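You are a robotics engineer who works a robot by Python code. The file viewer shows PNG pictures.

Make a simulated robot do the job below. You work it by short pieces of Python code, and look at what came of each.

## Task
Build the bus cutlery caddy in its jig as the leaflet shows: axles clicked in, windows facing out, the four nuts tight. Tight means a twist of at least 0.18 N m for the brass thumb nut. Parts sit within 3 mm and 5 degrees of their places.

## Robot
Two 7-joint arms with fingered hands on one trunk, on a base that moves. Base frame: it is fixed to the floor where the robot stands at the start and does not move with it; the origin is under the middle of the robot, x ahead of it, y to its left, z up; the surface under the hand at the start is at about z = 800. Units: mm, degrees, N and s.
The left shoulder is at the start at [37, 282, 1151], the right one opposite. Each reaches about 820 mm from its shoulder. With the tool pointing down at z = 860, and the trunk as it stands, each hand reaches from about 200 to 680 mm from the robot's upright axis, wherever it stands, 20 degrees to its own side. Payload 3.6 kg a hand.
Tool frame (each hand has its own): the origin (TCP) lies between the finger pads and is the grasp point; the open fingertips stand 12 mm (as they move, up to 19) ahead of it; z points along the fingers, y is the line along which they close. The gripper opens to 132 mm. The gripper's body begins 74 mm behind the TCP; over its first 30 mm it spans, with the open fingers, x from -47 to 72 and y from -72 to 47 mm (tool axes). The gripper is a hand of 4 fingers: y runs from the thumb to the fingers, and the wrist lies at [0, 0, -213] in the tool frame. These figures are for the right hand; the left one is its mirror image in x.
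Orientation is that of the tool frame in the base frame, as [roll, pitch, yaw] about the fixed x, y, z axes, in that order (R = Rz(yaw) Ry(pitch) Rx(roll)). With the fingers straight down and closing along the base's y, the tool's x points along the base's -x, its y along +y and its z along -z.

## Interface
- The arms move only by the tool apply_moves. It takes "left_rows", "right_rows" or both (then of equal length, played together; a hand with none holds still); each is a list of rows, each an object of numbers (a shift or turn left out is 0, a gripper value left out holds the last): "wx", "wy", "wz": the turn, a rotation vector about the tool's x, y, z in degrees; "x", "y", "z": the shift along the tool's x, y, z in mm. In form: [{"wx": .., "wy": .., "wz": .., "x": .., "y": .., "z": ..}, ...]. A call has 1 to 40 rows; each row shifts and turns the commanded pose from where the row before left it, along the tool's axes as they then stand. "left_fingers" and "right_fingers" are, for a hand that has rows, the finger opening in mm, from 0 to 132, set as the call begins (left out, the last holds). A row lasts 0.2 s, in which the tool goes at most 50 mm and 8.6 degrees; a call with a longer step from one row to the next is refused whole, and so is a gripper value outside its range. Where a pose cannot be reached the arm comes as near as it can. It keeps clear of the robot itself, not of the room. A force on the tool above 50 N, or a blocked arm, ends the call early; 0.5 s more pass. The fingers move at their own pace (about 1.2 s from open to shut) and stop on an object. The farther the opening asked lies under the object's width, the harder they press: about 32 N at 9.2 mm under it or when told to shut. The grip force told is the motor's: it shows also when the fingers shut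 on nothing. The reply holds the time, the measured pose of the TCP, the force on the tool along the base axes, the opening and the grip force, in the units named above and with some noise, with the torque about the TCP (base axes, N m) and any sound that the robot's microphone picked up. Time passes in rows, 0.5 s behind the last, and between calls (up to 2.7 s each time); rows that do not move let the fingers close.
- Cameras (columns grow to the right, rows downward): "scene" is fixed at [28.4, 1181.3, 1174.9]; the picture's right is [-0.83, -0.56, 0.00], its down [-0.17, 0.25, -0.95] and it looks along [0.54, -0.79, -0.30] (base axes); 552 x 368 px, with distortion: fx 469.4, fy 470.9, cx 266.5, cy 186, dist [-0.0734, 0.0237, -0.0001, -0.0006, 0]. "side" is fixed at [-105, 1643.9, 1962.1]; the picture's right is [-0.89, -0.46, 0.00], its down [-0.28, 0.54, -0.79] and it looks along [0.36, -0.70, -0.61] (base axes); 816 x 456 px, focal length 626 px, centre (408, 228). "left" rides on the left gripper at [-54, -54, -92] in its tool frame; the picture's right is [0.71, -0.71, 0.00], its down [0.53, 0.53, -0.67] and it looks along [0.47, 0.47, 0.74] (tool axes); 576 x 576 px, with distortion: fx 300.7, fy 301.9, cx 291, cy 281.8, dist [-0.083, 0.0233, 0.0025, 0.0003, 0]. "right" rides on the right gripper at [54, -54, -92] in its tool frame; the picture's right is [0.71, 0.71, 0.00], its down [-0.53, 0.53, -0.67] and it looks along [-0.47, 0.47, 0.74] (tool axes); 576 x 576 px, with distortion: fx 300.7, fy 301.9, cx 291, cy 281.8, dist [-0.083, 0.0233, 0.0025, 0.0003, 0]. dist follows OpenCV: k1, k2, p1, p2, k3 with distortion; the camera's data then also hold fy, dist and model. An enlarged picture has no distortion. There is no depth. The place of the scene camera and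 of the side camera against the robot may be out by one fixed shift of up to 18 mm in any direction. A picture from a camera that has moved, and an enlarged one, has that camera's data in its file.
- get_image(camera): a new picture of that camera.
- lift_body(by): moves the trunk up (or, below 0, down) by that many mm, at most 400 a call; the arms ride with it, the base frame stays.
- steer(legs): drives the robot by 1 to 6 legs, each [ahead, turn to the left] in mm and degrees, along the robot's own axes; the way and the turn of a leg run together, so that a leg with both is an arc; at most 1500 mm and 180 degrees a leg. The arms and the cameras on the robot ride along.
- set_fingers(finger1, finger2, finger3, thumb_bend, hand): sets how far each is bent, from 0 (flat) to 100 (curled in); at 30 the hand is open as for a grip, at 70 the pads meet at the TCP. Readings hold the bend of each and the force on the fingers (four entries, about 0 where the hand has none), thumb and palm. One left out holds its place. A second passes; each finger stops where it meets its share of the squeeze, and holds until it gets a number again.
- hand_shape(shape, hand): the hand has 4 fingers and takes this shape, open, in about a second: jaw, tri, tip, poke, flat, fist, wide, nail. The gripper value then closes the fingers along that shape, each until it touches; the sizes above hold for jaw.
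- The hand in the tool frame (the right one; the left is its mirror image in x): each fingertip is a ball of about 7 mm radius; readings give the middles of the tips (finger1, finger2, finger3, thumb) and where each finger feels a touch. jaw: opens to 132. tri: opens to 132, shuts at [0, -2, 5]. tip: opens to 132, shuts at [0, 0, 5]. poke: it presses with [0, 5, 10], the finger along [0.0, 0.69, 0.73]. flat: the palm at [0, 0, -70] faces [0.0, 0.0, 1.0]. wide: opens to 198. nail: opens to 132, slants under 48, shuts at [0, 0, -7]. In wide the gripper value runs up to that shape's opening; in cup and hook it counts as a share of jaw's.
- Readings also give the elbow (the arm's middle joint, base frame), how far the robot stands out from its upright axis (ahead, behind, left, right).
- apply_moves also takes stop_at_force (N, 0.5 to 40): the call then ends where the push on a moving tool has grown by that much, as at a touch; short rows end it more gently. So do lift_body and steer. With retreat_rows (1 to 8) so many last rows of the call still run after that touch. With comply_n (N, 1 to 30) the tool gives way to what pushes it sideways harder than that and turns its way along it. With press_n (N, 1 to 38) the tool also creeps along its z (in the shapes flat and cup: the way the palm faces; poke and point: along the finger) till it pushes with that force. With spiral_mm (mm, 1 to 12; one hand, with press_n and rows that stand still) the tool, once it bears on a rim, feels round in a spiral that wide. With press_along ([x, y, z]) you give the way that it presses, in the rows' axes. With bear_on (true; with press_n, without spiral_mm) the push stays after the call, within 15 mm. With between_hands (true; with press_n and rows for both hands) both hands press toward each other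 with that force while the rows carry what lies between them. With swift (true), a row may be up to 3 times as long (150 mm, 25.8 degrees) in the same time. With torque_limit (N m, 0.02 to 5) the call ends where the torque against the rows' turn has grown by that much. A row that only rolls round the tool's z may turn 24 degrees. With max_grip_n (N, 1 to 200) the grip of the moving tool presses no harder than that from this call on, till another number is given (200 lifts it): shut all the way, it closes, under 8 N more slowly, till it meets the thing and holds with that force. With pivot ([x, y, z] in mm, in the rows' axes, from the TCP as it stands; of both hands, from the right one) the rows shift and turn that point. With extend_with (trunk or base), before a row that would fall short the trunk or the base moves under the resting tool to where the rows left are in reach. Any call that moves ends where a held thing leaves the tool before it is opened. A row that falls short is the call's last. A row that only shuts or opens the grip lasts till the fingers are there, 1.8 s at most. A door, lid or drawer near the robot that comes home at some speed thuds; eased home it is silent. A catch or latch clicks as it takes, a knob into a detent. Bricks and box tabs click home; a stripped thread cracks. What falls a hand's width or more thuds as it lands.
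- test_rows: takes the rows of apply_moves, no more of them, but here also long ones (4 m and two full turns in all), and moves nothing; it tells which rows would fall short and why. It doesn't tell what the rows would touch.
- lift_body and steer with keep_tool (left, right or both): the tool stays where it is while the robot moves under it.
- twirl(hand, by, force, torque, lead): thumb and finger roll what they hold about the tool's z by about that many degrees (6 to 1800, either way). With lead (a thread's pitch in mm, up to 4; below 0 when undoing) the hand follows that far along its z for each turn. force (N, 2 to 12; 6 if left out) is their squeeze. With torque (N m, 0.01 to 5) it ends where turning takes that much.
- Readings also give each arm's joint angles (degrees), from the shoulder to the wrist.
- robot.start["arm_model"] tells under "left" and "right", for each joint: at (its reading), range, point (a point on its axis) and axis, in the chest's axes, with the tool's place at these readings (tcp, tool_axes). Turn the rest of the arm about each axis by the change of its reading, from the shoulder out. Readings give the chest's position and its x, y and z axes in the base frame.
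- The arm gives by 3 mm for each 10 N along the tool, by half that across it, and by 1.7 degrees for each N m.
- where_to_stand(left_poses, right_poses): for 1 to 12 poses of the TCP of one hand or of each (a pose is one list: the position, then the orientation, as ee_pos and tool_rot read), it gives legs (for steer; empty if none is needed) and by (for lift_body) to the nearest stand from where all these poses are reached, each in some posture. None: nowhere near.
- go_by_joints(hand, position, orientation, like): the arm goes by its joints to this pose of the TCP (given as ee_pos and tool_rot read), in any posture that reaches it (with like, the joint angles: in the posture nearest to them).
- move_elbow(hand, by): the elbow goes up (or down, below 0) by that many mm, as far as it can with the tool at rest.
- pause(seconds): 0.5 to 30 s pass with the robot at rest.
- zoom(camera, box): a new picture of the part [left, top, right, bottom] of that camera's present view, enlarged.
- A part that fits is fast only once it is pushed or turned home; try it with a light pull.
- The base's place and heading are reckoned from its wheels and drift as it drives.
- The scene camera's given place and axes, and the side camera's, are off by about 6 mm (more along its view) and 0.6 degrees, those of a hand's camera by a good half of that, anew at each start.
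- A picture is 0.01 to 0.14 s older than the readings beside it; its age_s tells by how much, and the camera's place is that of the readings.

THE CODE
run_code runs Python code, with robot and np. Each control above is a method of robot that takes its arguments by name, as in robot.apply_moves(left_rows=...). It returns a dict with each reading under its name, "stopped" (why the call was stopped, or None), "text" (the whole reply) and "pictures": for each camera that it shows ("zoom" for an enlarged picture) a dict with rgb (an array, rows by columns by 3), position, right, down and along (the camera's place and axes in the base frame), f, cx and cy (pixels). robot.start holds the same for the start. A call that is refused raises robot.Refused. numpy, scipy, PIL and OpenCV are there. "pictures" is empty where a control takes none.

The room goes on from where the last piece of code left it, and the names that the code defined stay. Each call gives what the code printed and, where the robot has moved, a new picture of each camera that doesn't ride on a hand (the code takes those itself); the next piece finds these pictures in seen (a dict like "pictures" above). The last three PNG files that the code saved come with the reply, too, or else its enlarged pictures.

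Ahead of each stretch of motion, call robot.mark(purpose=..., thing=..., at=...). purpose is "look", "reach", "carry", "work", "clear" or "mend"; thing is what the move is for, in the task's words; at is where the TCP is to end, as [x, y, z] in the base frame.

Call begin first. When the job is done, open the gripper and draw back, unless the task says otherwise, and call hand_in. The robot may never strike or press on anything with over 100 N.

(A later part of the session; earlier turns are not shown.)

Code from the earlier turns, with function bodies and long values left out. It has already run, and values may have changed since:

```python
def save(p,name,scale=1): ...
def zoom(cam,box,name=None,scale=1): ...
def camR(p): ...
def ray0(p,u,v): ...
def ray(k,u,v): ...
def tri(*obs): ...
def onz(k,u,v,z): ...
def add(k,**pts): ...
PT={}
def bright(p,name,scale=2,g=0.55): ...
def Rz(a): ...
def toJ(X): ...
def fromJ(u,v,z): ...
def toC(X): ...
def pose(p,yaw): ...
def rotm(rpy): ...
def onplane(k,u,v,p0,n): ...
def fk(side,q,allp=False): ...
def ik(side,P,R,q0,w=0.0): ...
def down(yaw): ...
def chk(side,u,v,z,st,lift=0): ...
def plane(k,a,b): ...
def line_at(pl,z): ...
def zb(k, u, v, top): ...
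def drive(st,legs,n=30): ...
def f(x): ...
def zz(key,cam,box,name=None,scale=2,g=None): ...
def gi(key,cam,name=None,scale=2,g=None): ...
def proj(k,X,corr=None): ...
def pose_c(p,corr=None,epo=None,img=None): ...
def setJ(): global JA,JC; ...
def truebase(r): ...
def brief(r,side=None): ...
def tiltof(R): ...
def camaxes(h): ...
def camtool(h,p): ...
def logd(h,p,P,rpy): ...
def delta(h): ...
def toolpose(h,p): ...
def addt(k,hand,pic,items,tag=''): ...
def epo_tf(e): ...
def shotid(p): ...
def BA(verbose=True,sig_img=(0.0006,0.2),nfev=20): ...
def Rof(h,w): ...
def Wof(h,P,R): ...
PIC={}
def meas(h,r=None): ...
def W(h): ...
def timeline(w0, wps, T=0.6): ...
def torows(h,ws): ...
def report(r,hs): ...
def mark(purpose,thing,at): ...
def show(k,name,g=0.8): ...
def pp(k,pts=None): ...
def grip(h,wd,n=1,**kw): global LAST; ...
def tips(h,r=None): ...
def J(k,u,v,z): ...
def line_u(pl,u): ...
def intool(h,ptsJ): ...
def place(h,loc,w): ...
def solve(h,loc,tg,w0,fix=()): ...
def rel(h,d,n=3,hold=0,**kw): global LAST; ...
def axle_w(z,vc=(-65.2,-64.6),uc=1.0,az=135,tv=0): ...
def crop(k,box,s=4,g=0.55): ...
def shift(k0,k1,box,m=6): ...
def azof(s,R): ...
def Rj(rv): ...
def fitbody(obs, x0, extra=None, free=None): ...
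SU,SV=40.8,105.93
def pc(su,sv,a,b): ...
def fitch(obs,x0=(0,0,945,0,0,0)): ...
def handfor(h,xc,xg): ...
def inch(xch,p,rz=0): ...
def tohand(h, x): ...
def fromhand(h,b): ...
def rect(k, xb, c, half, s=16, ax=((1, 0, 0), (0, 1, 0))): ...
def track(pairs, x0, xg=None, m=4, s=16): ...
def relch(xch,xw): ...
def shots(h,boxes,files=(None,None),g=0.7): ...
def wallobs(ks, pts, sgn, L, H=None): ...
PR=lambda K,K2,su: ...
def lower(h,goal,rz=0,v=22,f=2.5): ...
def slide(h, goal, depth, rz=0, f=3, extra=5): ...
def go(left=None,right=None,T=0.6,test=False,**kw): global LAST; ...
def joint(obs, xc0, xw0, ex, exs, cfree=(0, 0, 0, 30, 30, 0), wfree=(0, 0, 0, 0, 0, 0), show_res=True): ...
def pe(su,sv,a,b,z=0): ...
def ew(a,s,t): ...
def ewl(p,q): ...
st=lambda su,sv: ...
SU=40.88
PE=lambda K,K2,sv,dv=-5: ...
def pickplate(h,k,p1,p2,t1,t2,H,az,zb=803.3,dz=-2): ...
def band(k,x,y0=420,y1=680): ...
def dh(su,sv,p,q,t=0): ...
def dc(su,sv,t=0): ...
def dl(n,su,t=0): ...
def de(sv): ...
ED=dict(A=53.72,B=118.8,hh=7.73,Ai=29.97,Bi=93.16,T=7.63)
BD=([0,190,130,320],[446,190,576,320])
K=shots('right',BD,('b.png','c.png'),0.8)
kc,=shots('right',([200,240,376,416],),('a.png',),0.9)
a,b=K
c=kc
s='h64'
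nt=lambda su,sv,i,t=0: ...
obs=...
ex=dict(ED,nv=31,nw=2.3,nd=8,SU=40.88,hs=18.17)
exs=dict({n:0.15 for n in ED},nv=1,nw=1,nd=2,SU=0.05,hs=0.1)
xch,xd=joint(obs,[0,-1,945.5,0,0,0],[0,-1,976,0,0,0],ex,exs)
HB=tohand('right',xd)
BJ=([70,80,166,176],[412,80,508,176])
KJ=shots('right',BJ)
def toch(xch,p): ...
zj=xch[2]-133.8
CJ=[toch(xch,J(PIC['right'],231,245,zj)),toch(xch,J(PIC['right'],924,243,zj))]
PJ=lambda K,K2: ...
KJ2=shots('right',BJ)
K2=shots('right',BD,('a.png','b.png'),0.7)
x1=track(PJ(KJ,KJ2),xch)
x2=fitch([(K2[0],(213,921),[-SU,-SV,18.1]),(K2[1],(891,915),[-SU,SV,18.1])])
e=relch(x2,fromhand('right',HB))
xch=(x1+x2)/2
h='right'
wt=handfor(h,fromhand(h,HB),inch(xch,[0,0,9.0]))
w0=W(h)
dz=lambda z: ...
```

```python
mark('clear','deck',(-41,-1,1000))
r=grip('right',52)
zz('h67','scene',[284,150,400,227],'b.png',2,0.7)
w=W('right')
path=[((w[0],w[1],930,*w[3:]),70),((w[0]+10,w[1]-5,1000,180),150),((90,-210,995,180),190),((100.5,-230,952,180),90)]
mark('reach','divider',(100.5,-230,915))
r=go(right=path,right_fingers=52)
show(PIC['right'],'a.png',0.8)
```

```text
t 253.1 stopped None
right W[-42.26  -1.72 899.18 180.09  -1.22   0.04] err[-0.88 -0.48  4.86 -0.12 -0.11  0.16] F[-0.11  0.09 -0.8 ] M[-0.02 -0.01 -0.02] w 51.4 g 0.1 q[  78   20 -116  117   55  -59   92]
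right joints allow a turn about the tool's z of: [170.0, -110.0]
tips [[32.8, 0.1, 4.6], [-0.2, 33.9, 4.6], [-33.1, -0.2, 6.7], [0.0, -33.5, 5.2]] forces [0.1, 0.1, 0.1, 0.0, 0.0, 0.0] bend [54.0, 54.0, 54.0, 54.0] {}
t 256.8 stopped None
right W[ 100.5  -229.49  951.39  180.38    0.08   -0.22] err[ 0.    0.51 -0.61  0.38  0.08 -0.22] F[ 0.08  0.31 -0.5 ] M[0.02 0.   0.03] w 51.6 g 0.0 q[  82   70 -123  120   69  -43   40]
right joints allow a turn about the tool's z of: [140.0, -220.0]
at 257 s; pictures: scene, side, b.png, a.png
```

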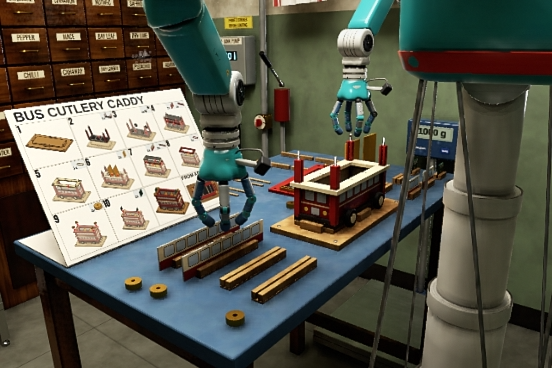

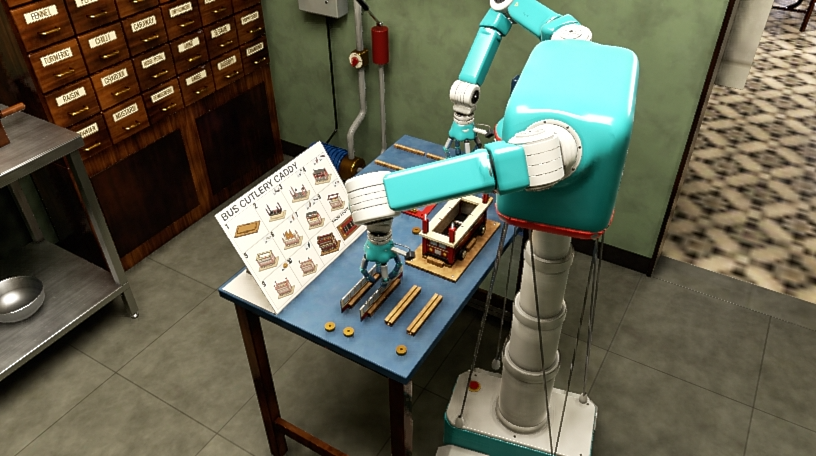

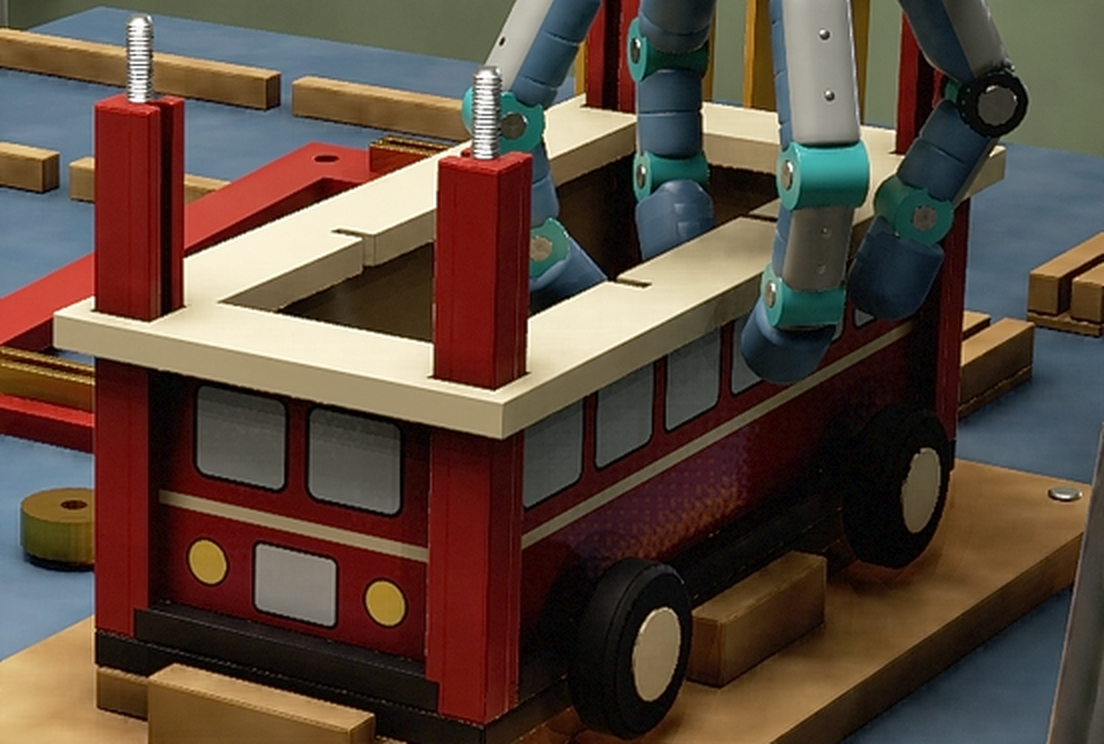

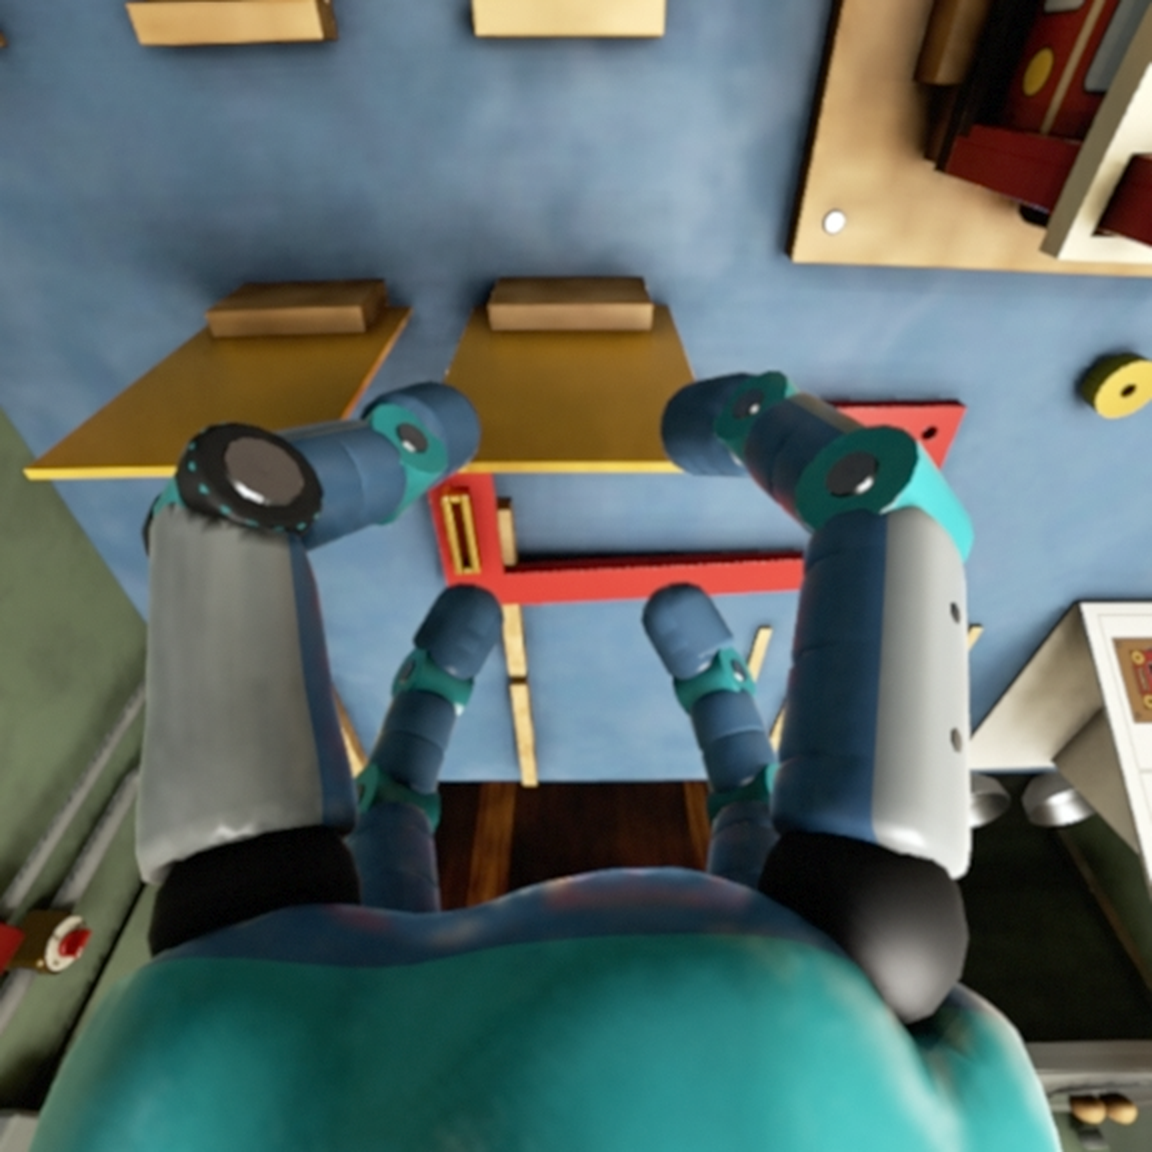

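```python
k=PIC['right']
g=pickplate('right',k,(473,308),(668,305),(572,461),(572,473),114.2,180); print(g)
r=go(right=[(g,45)],T=0.5,right_fingers=33)
r=grip('right',0,n=2,max_grip_n=25)
w=W('right')
path=[((w[0],w[1],965,w[3],w[4],w[5]),70),((98,-215,1092,200),150),((30,-20,1092,262),180),((0.5,29.8,1060,270.2),120),((0.5,29.8,1022,270.2),80)]
go(right=path,test=True)
show(PIC['right'],'a.png',0.8)
```

```text
L 76.19 bottom [ 100.89 -231.07  803.3 ] top [ 101.86 -229.42  917.5 ]
(np.float64(101.86407158274102), np.float64(-231.07321624999844), 915.5, np.float64(180.86730848019306), 0, 0)
t 258.5 stopped None
right W[ 103.04 -231.83  915.86  180.25    0.03   -0.26] err[ 1.18 -0.76  0.36 -0.62  0.03 -0.26] F[0.15 0.71 0.4 ] M[-0.02  0.04  0.  ] w 33.3 g 0.0 q[  77   66 -122  115   66  -40   41]
right joints allow a turn about the tool's z of: [140.0, -230.0]
t 260.4 stopped None
right W[ 103.08 -232.01  915.68  180.26    0.02   -0.25] err[ 1.21 -0.94  0.18 -0.61  0.02 -0.25] F[-0.64  0.56  0.4 ] M[ 0.   -0.01  0.02] w 3.1 g 25.0 q[  77   66 -122  115   66  -40   41]
right joints allow a turn about the tool's z of: [140.0, -230.0]
tips [[6.9, -0.1, 5.3], [0.3, 7.0, 5.2], [-6.8, 0.3, 5.4], [-0.2, -6.6, 3.5]] forces [24.2, 23.7, 24.1, 0.0, 25.8, 0.0] bend [70.0, 70.0, 70.0, 69.0] {'right_touch': [[4.3, 1.6, 6.8], [2.8, 5.1, 4.8], [-5.1, -2.3, 6.4], [-2.9, -3.8, 4.9]]}
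24 rows
every row is in reach
at 260 s; pictures: scene, side, a.png
```

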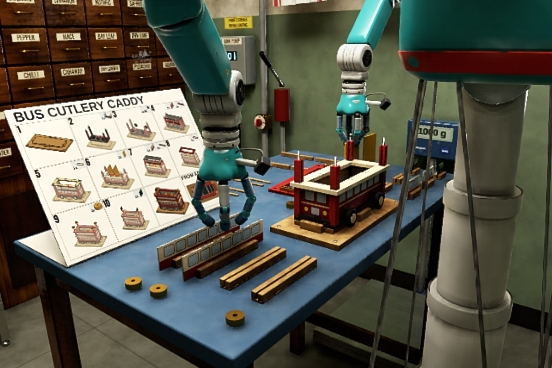

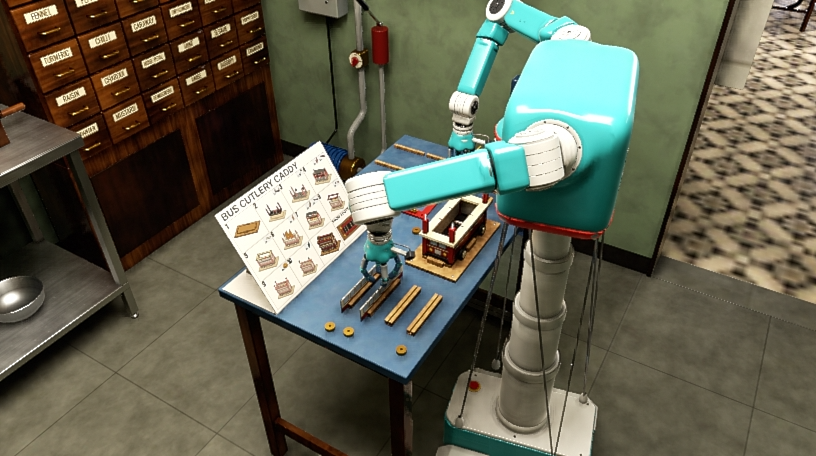

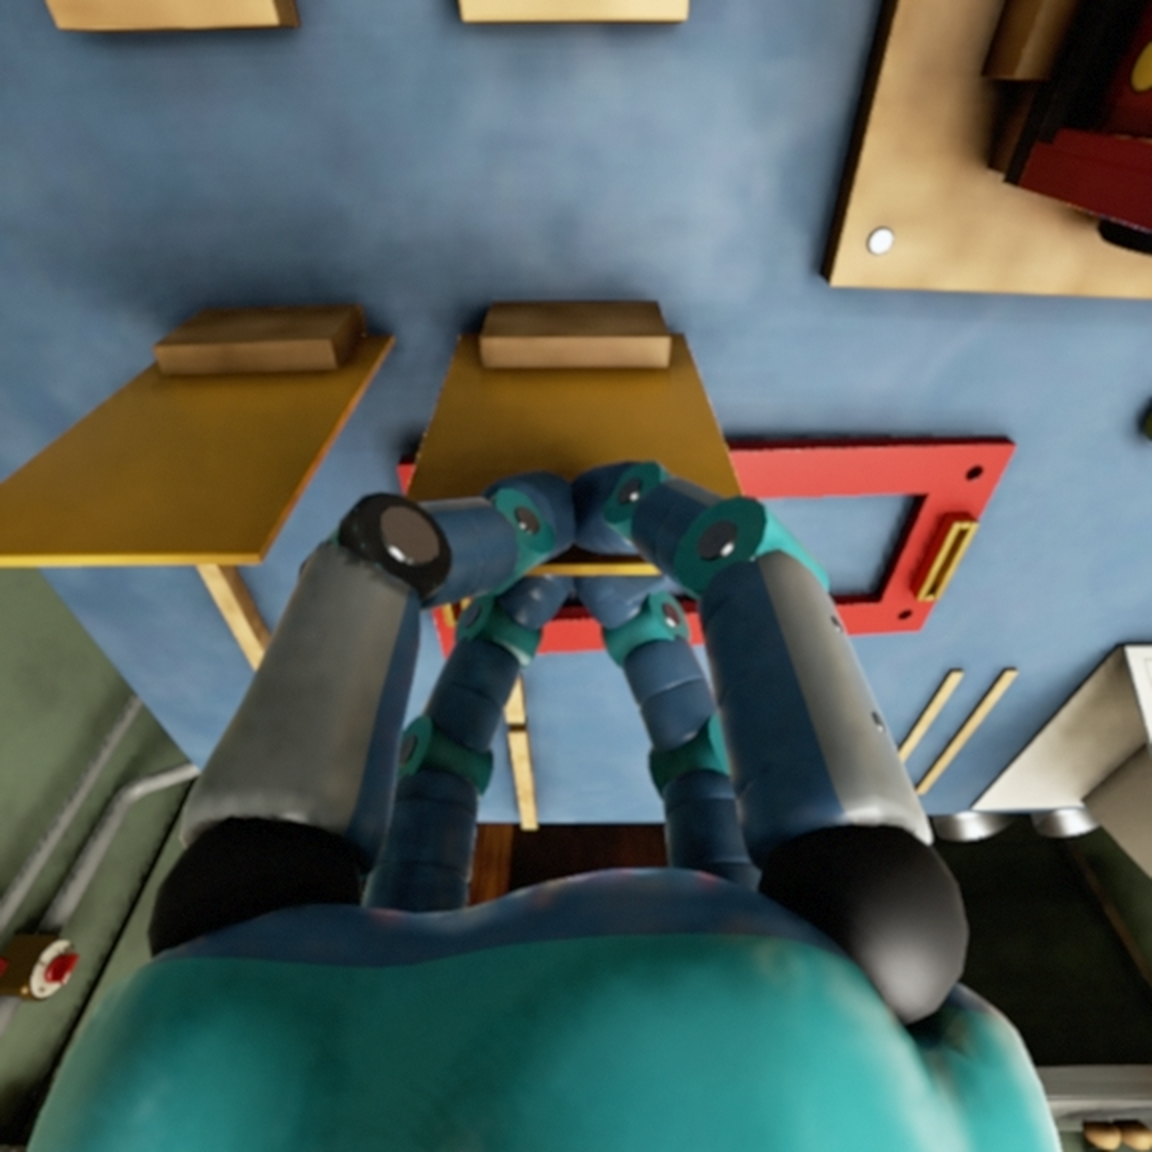

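```python
mark('carry','divider',(0.5,29.8,940))
r=go(right=path)
BV=([200,120,296,216],[280,120,376,216])
K=shots('right',BV,('a.png','b.png'))
zz('r_top','right',[240,240,336,336],None,2,0.7)
zz('h68','scene',[280,100,400,200],'c.png',2,0.7)
```

```text
t 265.6 stopped None
right W[  -0.89   31.45 1020.7   270.38   -0.06    0.52] err[-1.39  1.65 -1.3   0.18 -0.06  0.52] F[ 0.16  0.61 -0.5 ] M[-0.02  0.01 -0.04] w 3.3 g 24.5 q[  99   26 -109  121   81  -55   -9]
right joints allow a turn about the tool's z of: [190.0, -160.0]
at 266 s; pictures: scene, side, a.png, b.png, c.png
```

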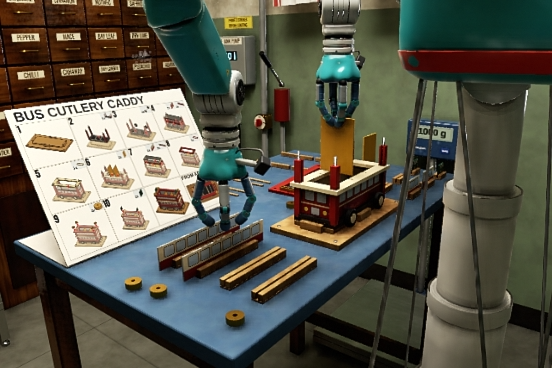

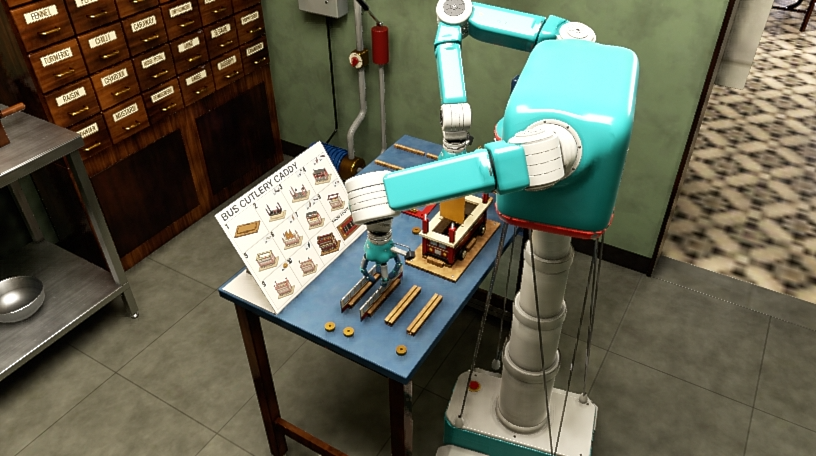

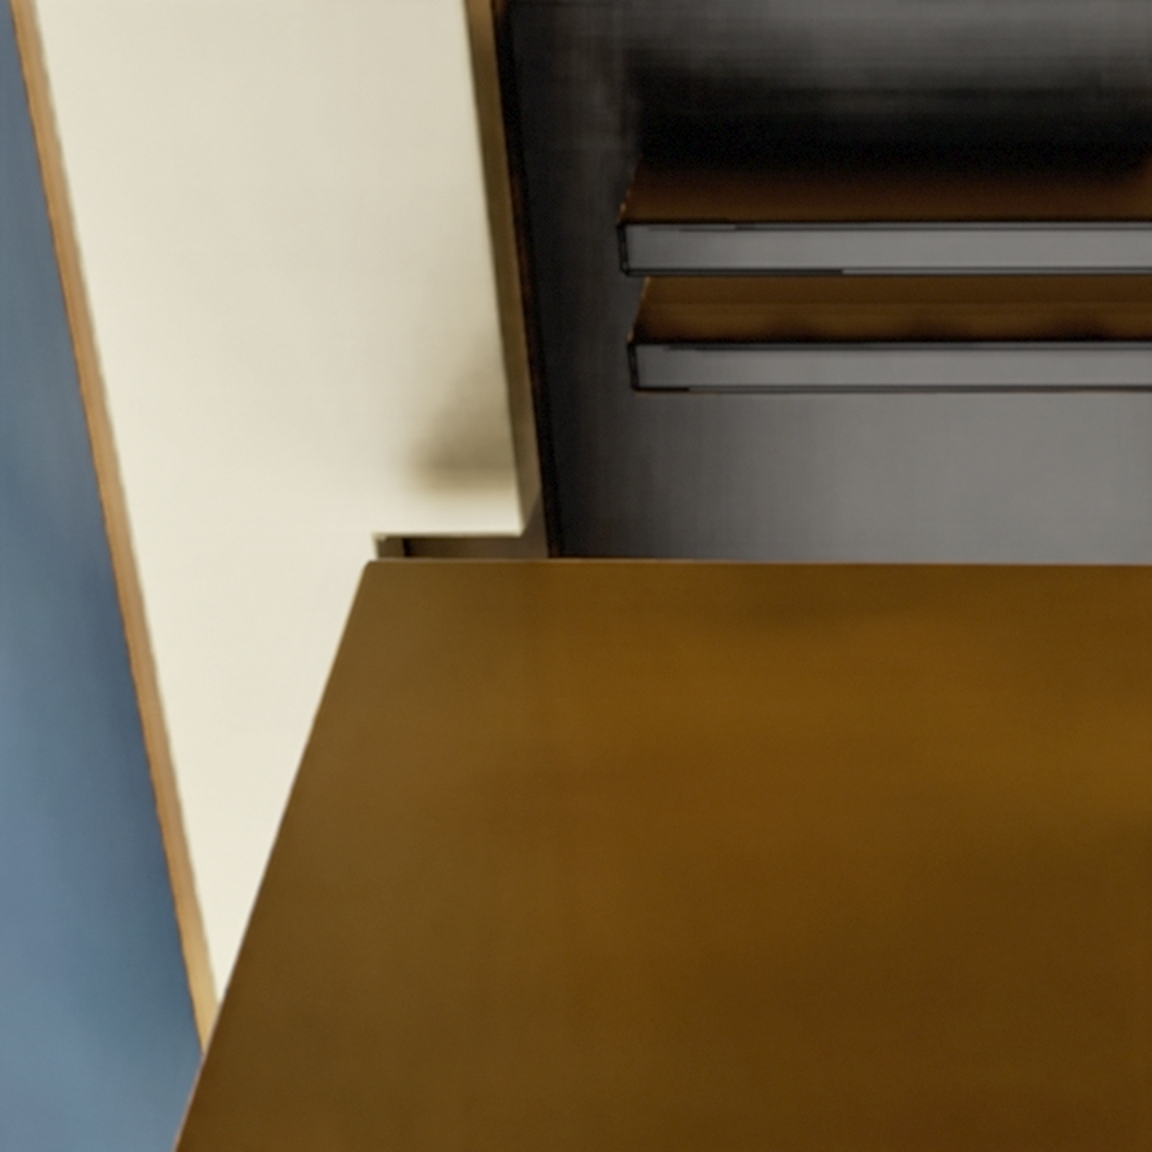

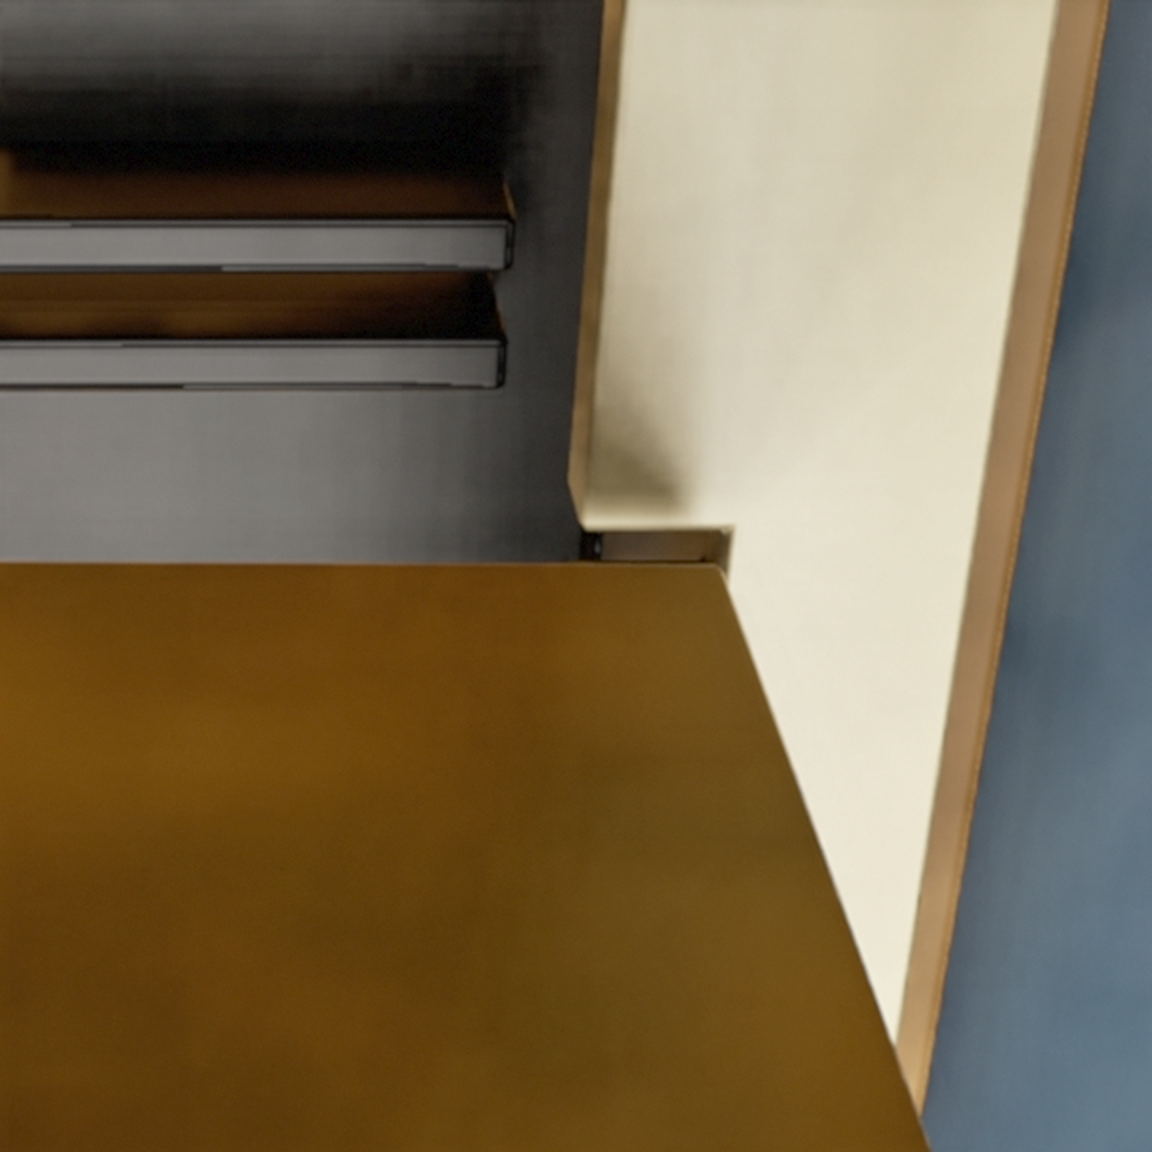

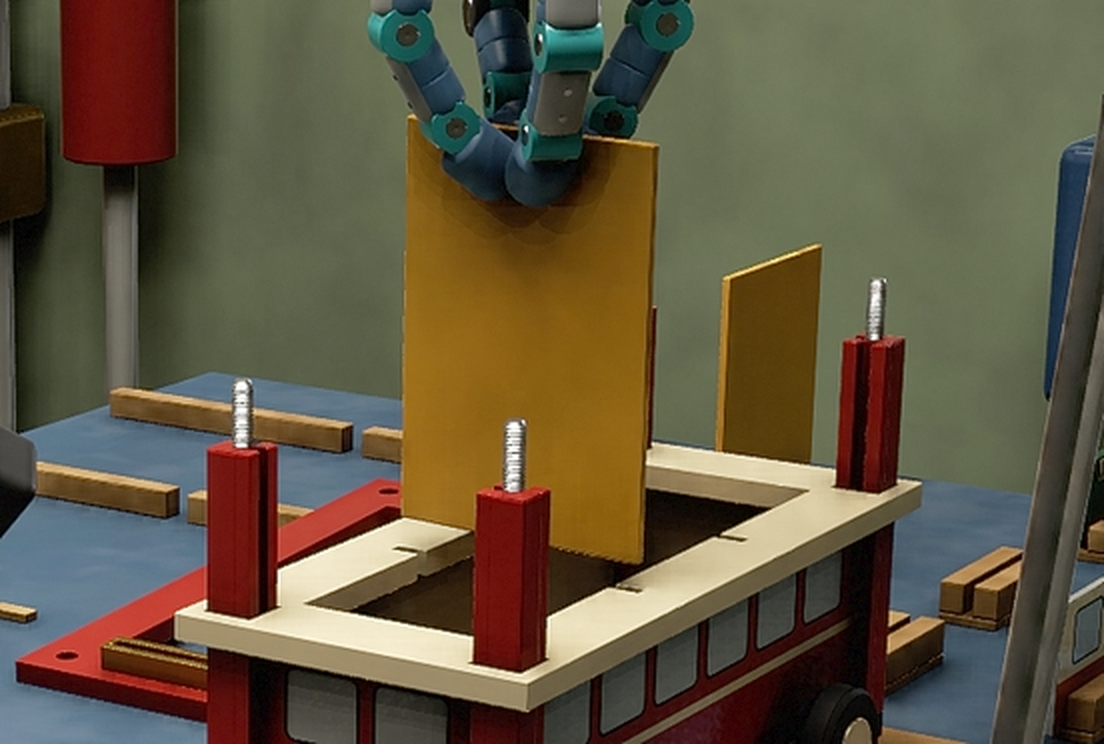

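```python
ED.update(nv=31.07,nw=2.4,nd=8.99,T=7.5)
t1,t2=band('r_top',520),band('r_top',900); print(t1,t2)
a,b=K; s='h68'
def topobs(t1,t2): return [('w','r_top',t1[0],ewl((1,-1,1),(-1,-1,1))),('w','r_top',t2[0],ewl((1,-1,1),(-1,-1,1))),('w','r_top',t1[1],ewl((1,1,1),(-1,1,1))),('w','r_top',t2[1],ewl((1,1,1),(-1,1,1)))]
obs=[('w',a,(368,560),ew(1,-1,0)),('w',b,(720,564),ew(-1,-1,0)),('w',a,(175,1150),ewl((1,-1,0),(1,-1,1))),('w',b,(931,1150),ewl((-1,-1,0),(-1,-1,1)))]+topobs(t1,t2)+[
 ('w',s,(407,118),ew(1,1,1)),('w',s,(654,147),ew(-1,1,1)),('w',s,(401,517),ew(1,1,0)),('w',s,(639,565),ew(-1,1,0))]
obs+=[('c',a,(523,535),nt(1,1,-1)),('c',a,(373,535),nt(1,1,-1,1)),('c',b,(582,528),nt(-1,1,-1)),('c',b,(735,526),nt(-1,1,-1,1)),('c',a,(464,2),dl('Ai',1)),('c',a,(37,2),dl('A',1)),('c',a,(217,990),dl('A',1)),('c',b,(627,2),dl('Ai',-1)),('c',b,(1058,2),dl('A',-1)),('c',b,(898,1040),dl('A',-1)),
 ('c',s,(175,613),dc(1,1)),('c',s,(527,680),dc(-1,1)),('c',s,(921,483),dc(-1,-1)),('c',s,(526,712),dc(-1,1,1)),('c',s,(305,603),lambda e:[e['Ai'],e['Bi'],0]),('c',s,(809,490),lambda e:[-e['Ai'],-e['Bi'],0])]
rb=lambda i:(lambda e:[[-30,e['rv']+i*e['rw']-30*e['ry'],e['rz']],[30,e['rv']+i*e['rw']+30*e['ry'],e['rz']]])
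obs+=[('c',a,(700,275),rb(-1)),('c',a,(700,342),rb(1)),('c',b,(450,271),rb(-1)),('c',b,(450,338),rb(1))]
ex=dict(ED,L=74.8,H=114.2,rv=31,rw=2.25,ry=0,rz=-53.2); exs=dict({n:0.1 for n in ED},L=1,H=1,rv=3,rw=1,ry=0.02,rz=0.05)
xch,xw=joint(obs,[0,-1,900,0,0,0],[0,31,910,0,0,0],ex,exs)
print('posts/deck',[np.round(relch(xch,np.r_[toJ(PT[n]),0,0,0])[:3],1) for n in('T1','T2','T3','T4')])
```

```text
((520, 520.5), (520, 576.5)) ((900, 518.5), (900, 574.5))
chassis [  0.43  -0.49 902.49   0.01   0.     0.42] part [  0.51  28.55 910.4   -2.07  -1.23  -0.54] {'A': np.float64(53.69), 'B': np.float64(118.84), 'hh': np.float64(7.73), 'Ai': np.float64(30.16), 'Bi': np.float64(93.1), 'T': np.float64(7.53), 'nv': np.float64(31.04), 'nw': np.float64(2.43), 'nd': np.float64(9.06), 'L': np.float64(75.47), 'H': np.float64(114.24), 'rv': np.float64(31.5), 'rw': np.float64(2.29), 'ry': np.float64(-0.0), 'rz': np.float64(-53.2)} off [-0.54 -0.18 -1.8 ]
rel [ 0.3  29.04  7.91 -2.09 -1.22 -0.96] sd [0.05 0.14 0.37 0.09 0.06 0.09]
[[-1, 0], [1, 0], [-1], [1], [-5], [-5], [5], [5], [0, 0], [0, 1], [0, 0], [-2, 0], [1, -1], [1, 0], [2, 0], [0, 1], [-1], [2], [0], [1], [1], [1], [1, -1], [1, 2], [0, -1], [1, -2], [-3, 1], [2, -1], [0], [0], [0], [0]]
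posts/deck [array([  40.2, -107.3,   60.6]), array([ -41.4, -106.1,   60.6]), array([-38.1, 105.6,  60.6]), array([ 43.9, 104.5,  60.5])]
at 266 s; pictures: none, as the robot has not moved
```

```python
xch[3:5]=0; HB=tohand('right',xw)
PD=lambda K,K2,v:[(K[0],K2[0],[42,v-2.4-2.5,0],(14,3.2)),(K[1],K2[1],[-42,v-2.4-2.5,0],(14,3.2))]
wt=handfor('right',xw,inch(xch,[0,31.25,2.5])); w0=W('right'); print(wt-w0)
r=go(right=[((wt[0],wt[1],w0[2]-2,*wt[3:]),12),(tuple(wt),15)],T=0.4,stop_at_force=2.5)
K2=shots('right',BV,('a.png','b.png'))
x1=track(PD(K,K2,31.04),xch); print('rel',relch(x1,fromhand('right',HB)).round(2))
```

```text
[ 2.06 -1.78 -5.38  0.96  1.25 -2.06]
t 267.0 stopped None
right W[   1.86   28.73 1014.24  271.28    1.36   -1.61] err[ 0.7  -0.94 -1.08 -0.06  0.17 -0.07] F[ 0.41 -0.17 -1.  ] M[-0.02  0.04  0.01] w 3.3 g 24.7 q[  97   28 -110  121   80  -53  -11]
right joints allow a turn about the tool's z of: [190.0, -160.0]
chassis [  1.21  -1.72 902.79   0.    -0.     0.34] match [0.85, 0.93]
rel [-0.46 31.67  1.13  0.07  0.17  0.02]
at 267 s; pictures: scene, side, a.png, b.png
```

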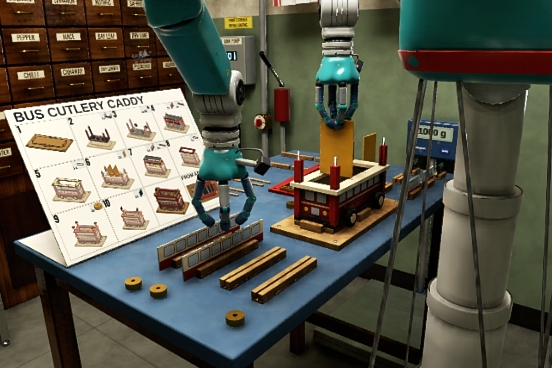

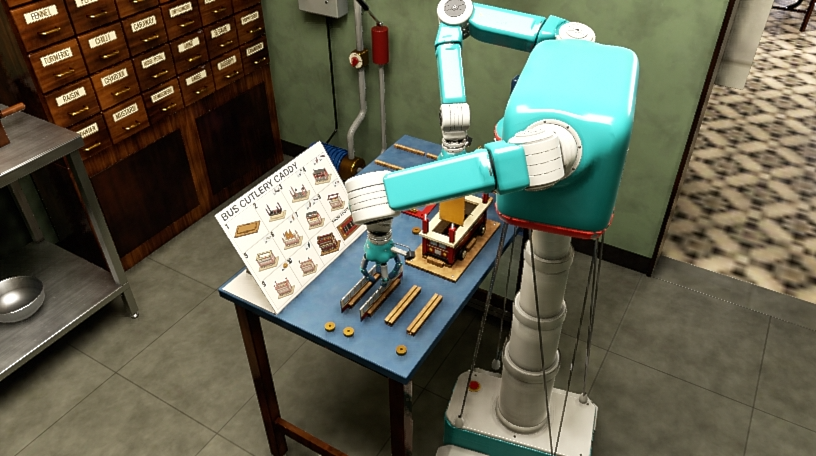

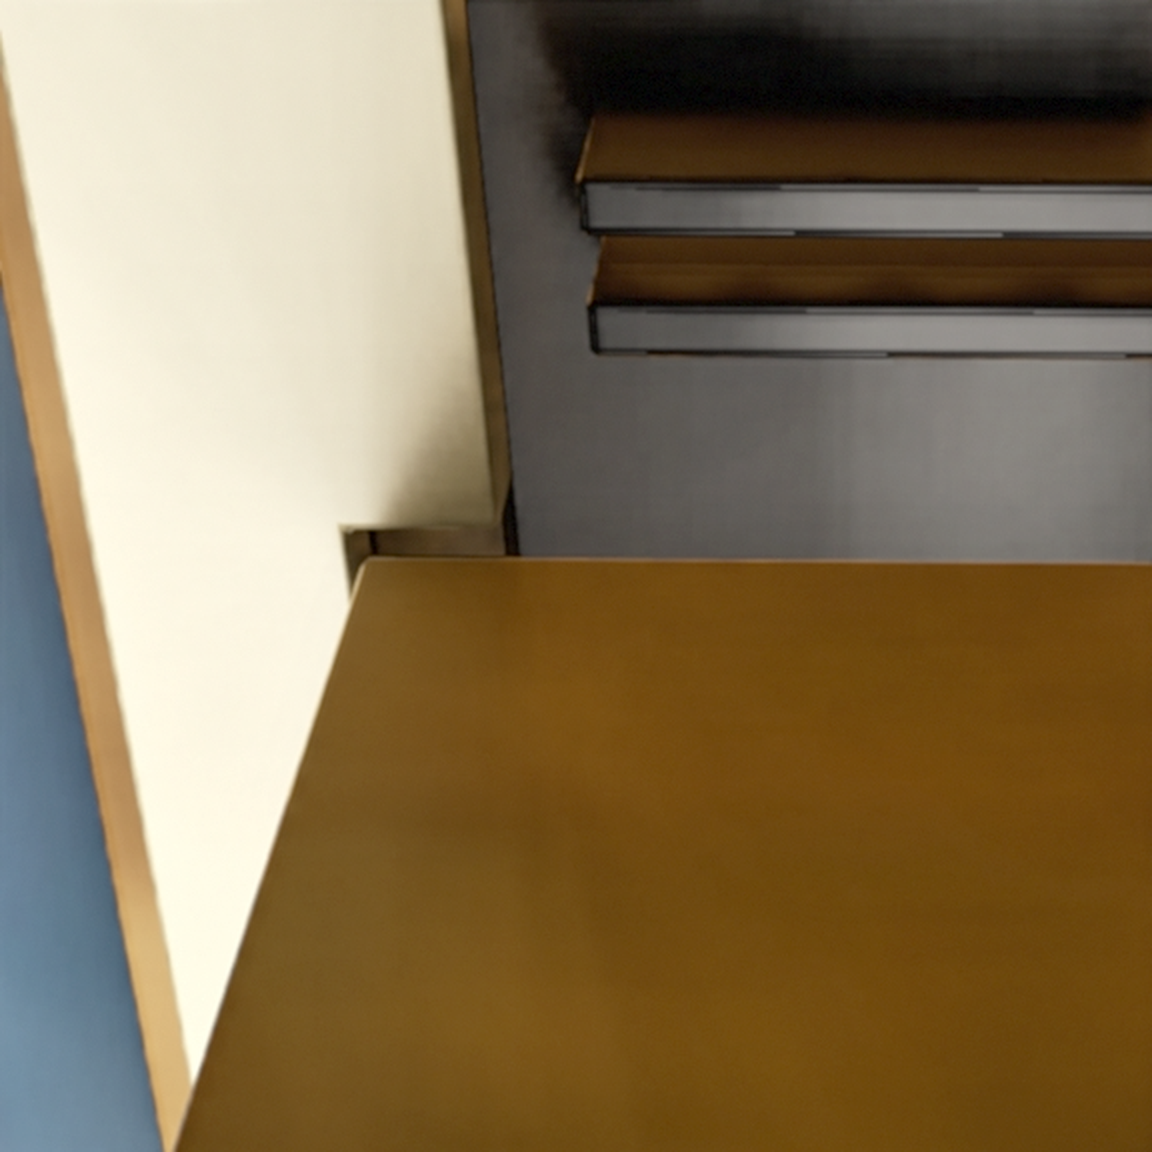

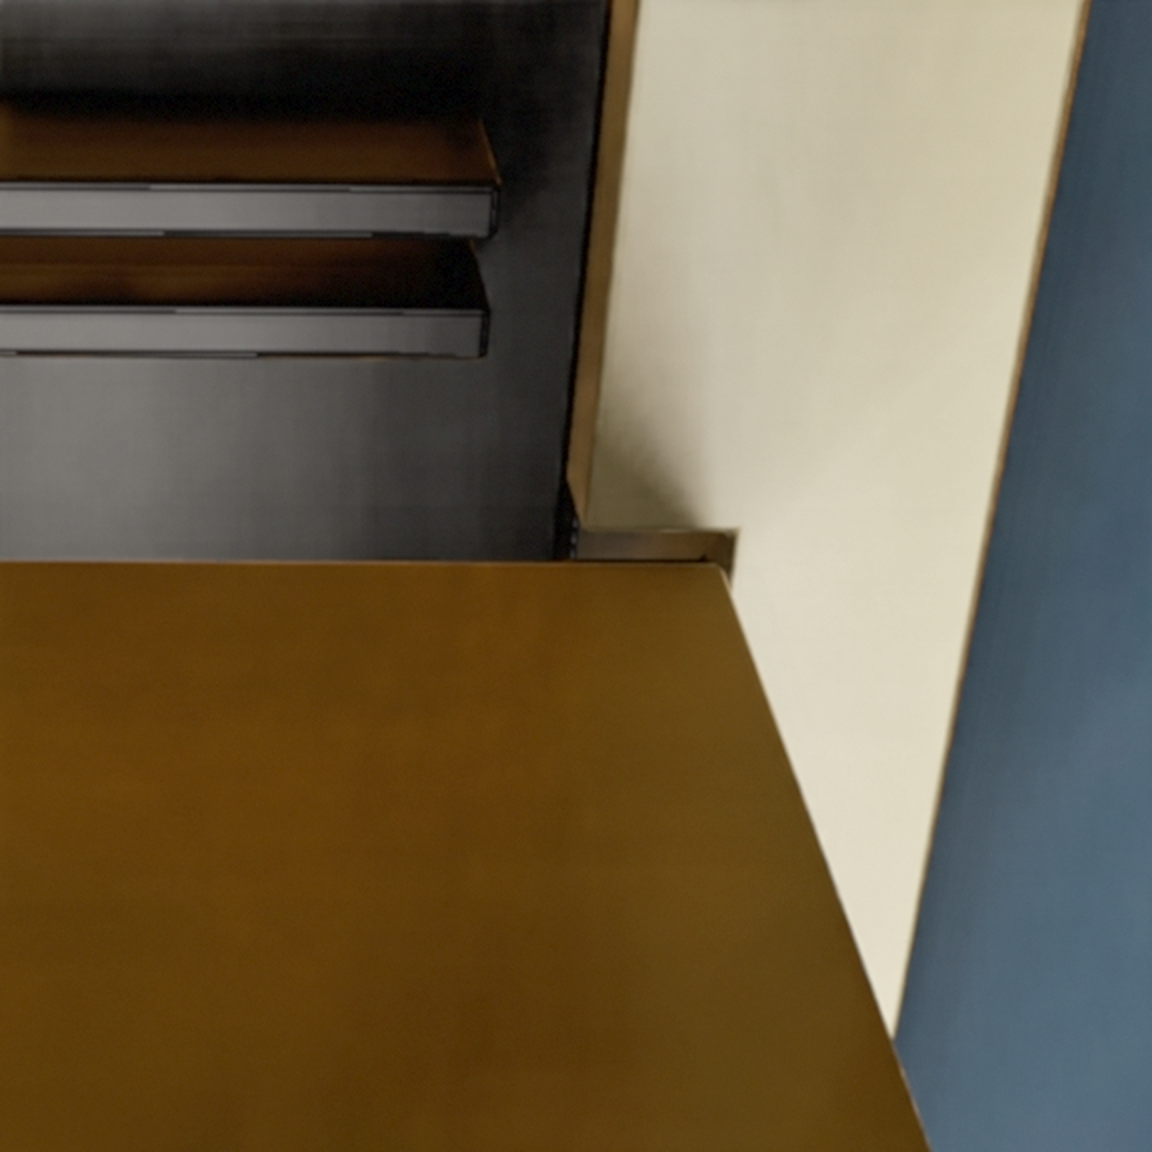

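```python
xch=x1; K=K2; h='right'
wt=handfor(h,fromhand(h,HB),inch(xch,[0,31.15,0.5])); w0=W(h); print('move',(wt-w0).round(2))
dz=lambda z,dv=0:tuple(wt+np.array([0,dv,z-0.5,0,0,0]))
r=go(right=[(tuple(wt),4),(dz(-4),10),(dz(-50,0.3),25)],T=0.4,stop_at_force=2.5)
K2=shots('right',BV,('a.png','b.png'),0.5)
```

```text
move [ 0.13 -0.39 -0.62 -0.02 -0.17  0.07]
t 270.5 stopped None
right W[  1.17  29.68 962.06 271.28   1.31  -1.55] err[-0.83  1.05 -1.05  0.02  0.13 -0.01] F[ 0.16 -0.99 -0.8 ] M[ 0.   -0.01  0.01] w 3.3 g 25.3 q[  91   23 -114  115   72  -50  -10]
right joints allow a turn about the tool's z of: [220.0, -170.0]
at 271 s; pictures: scene, side, a.png, b.png
```

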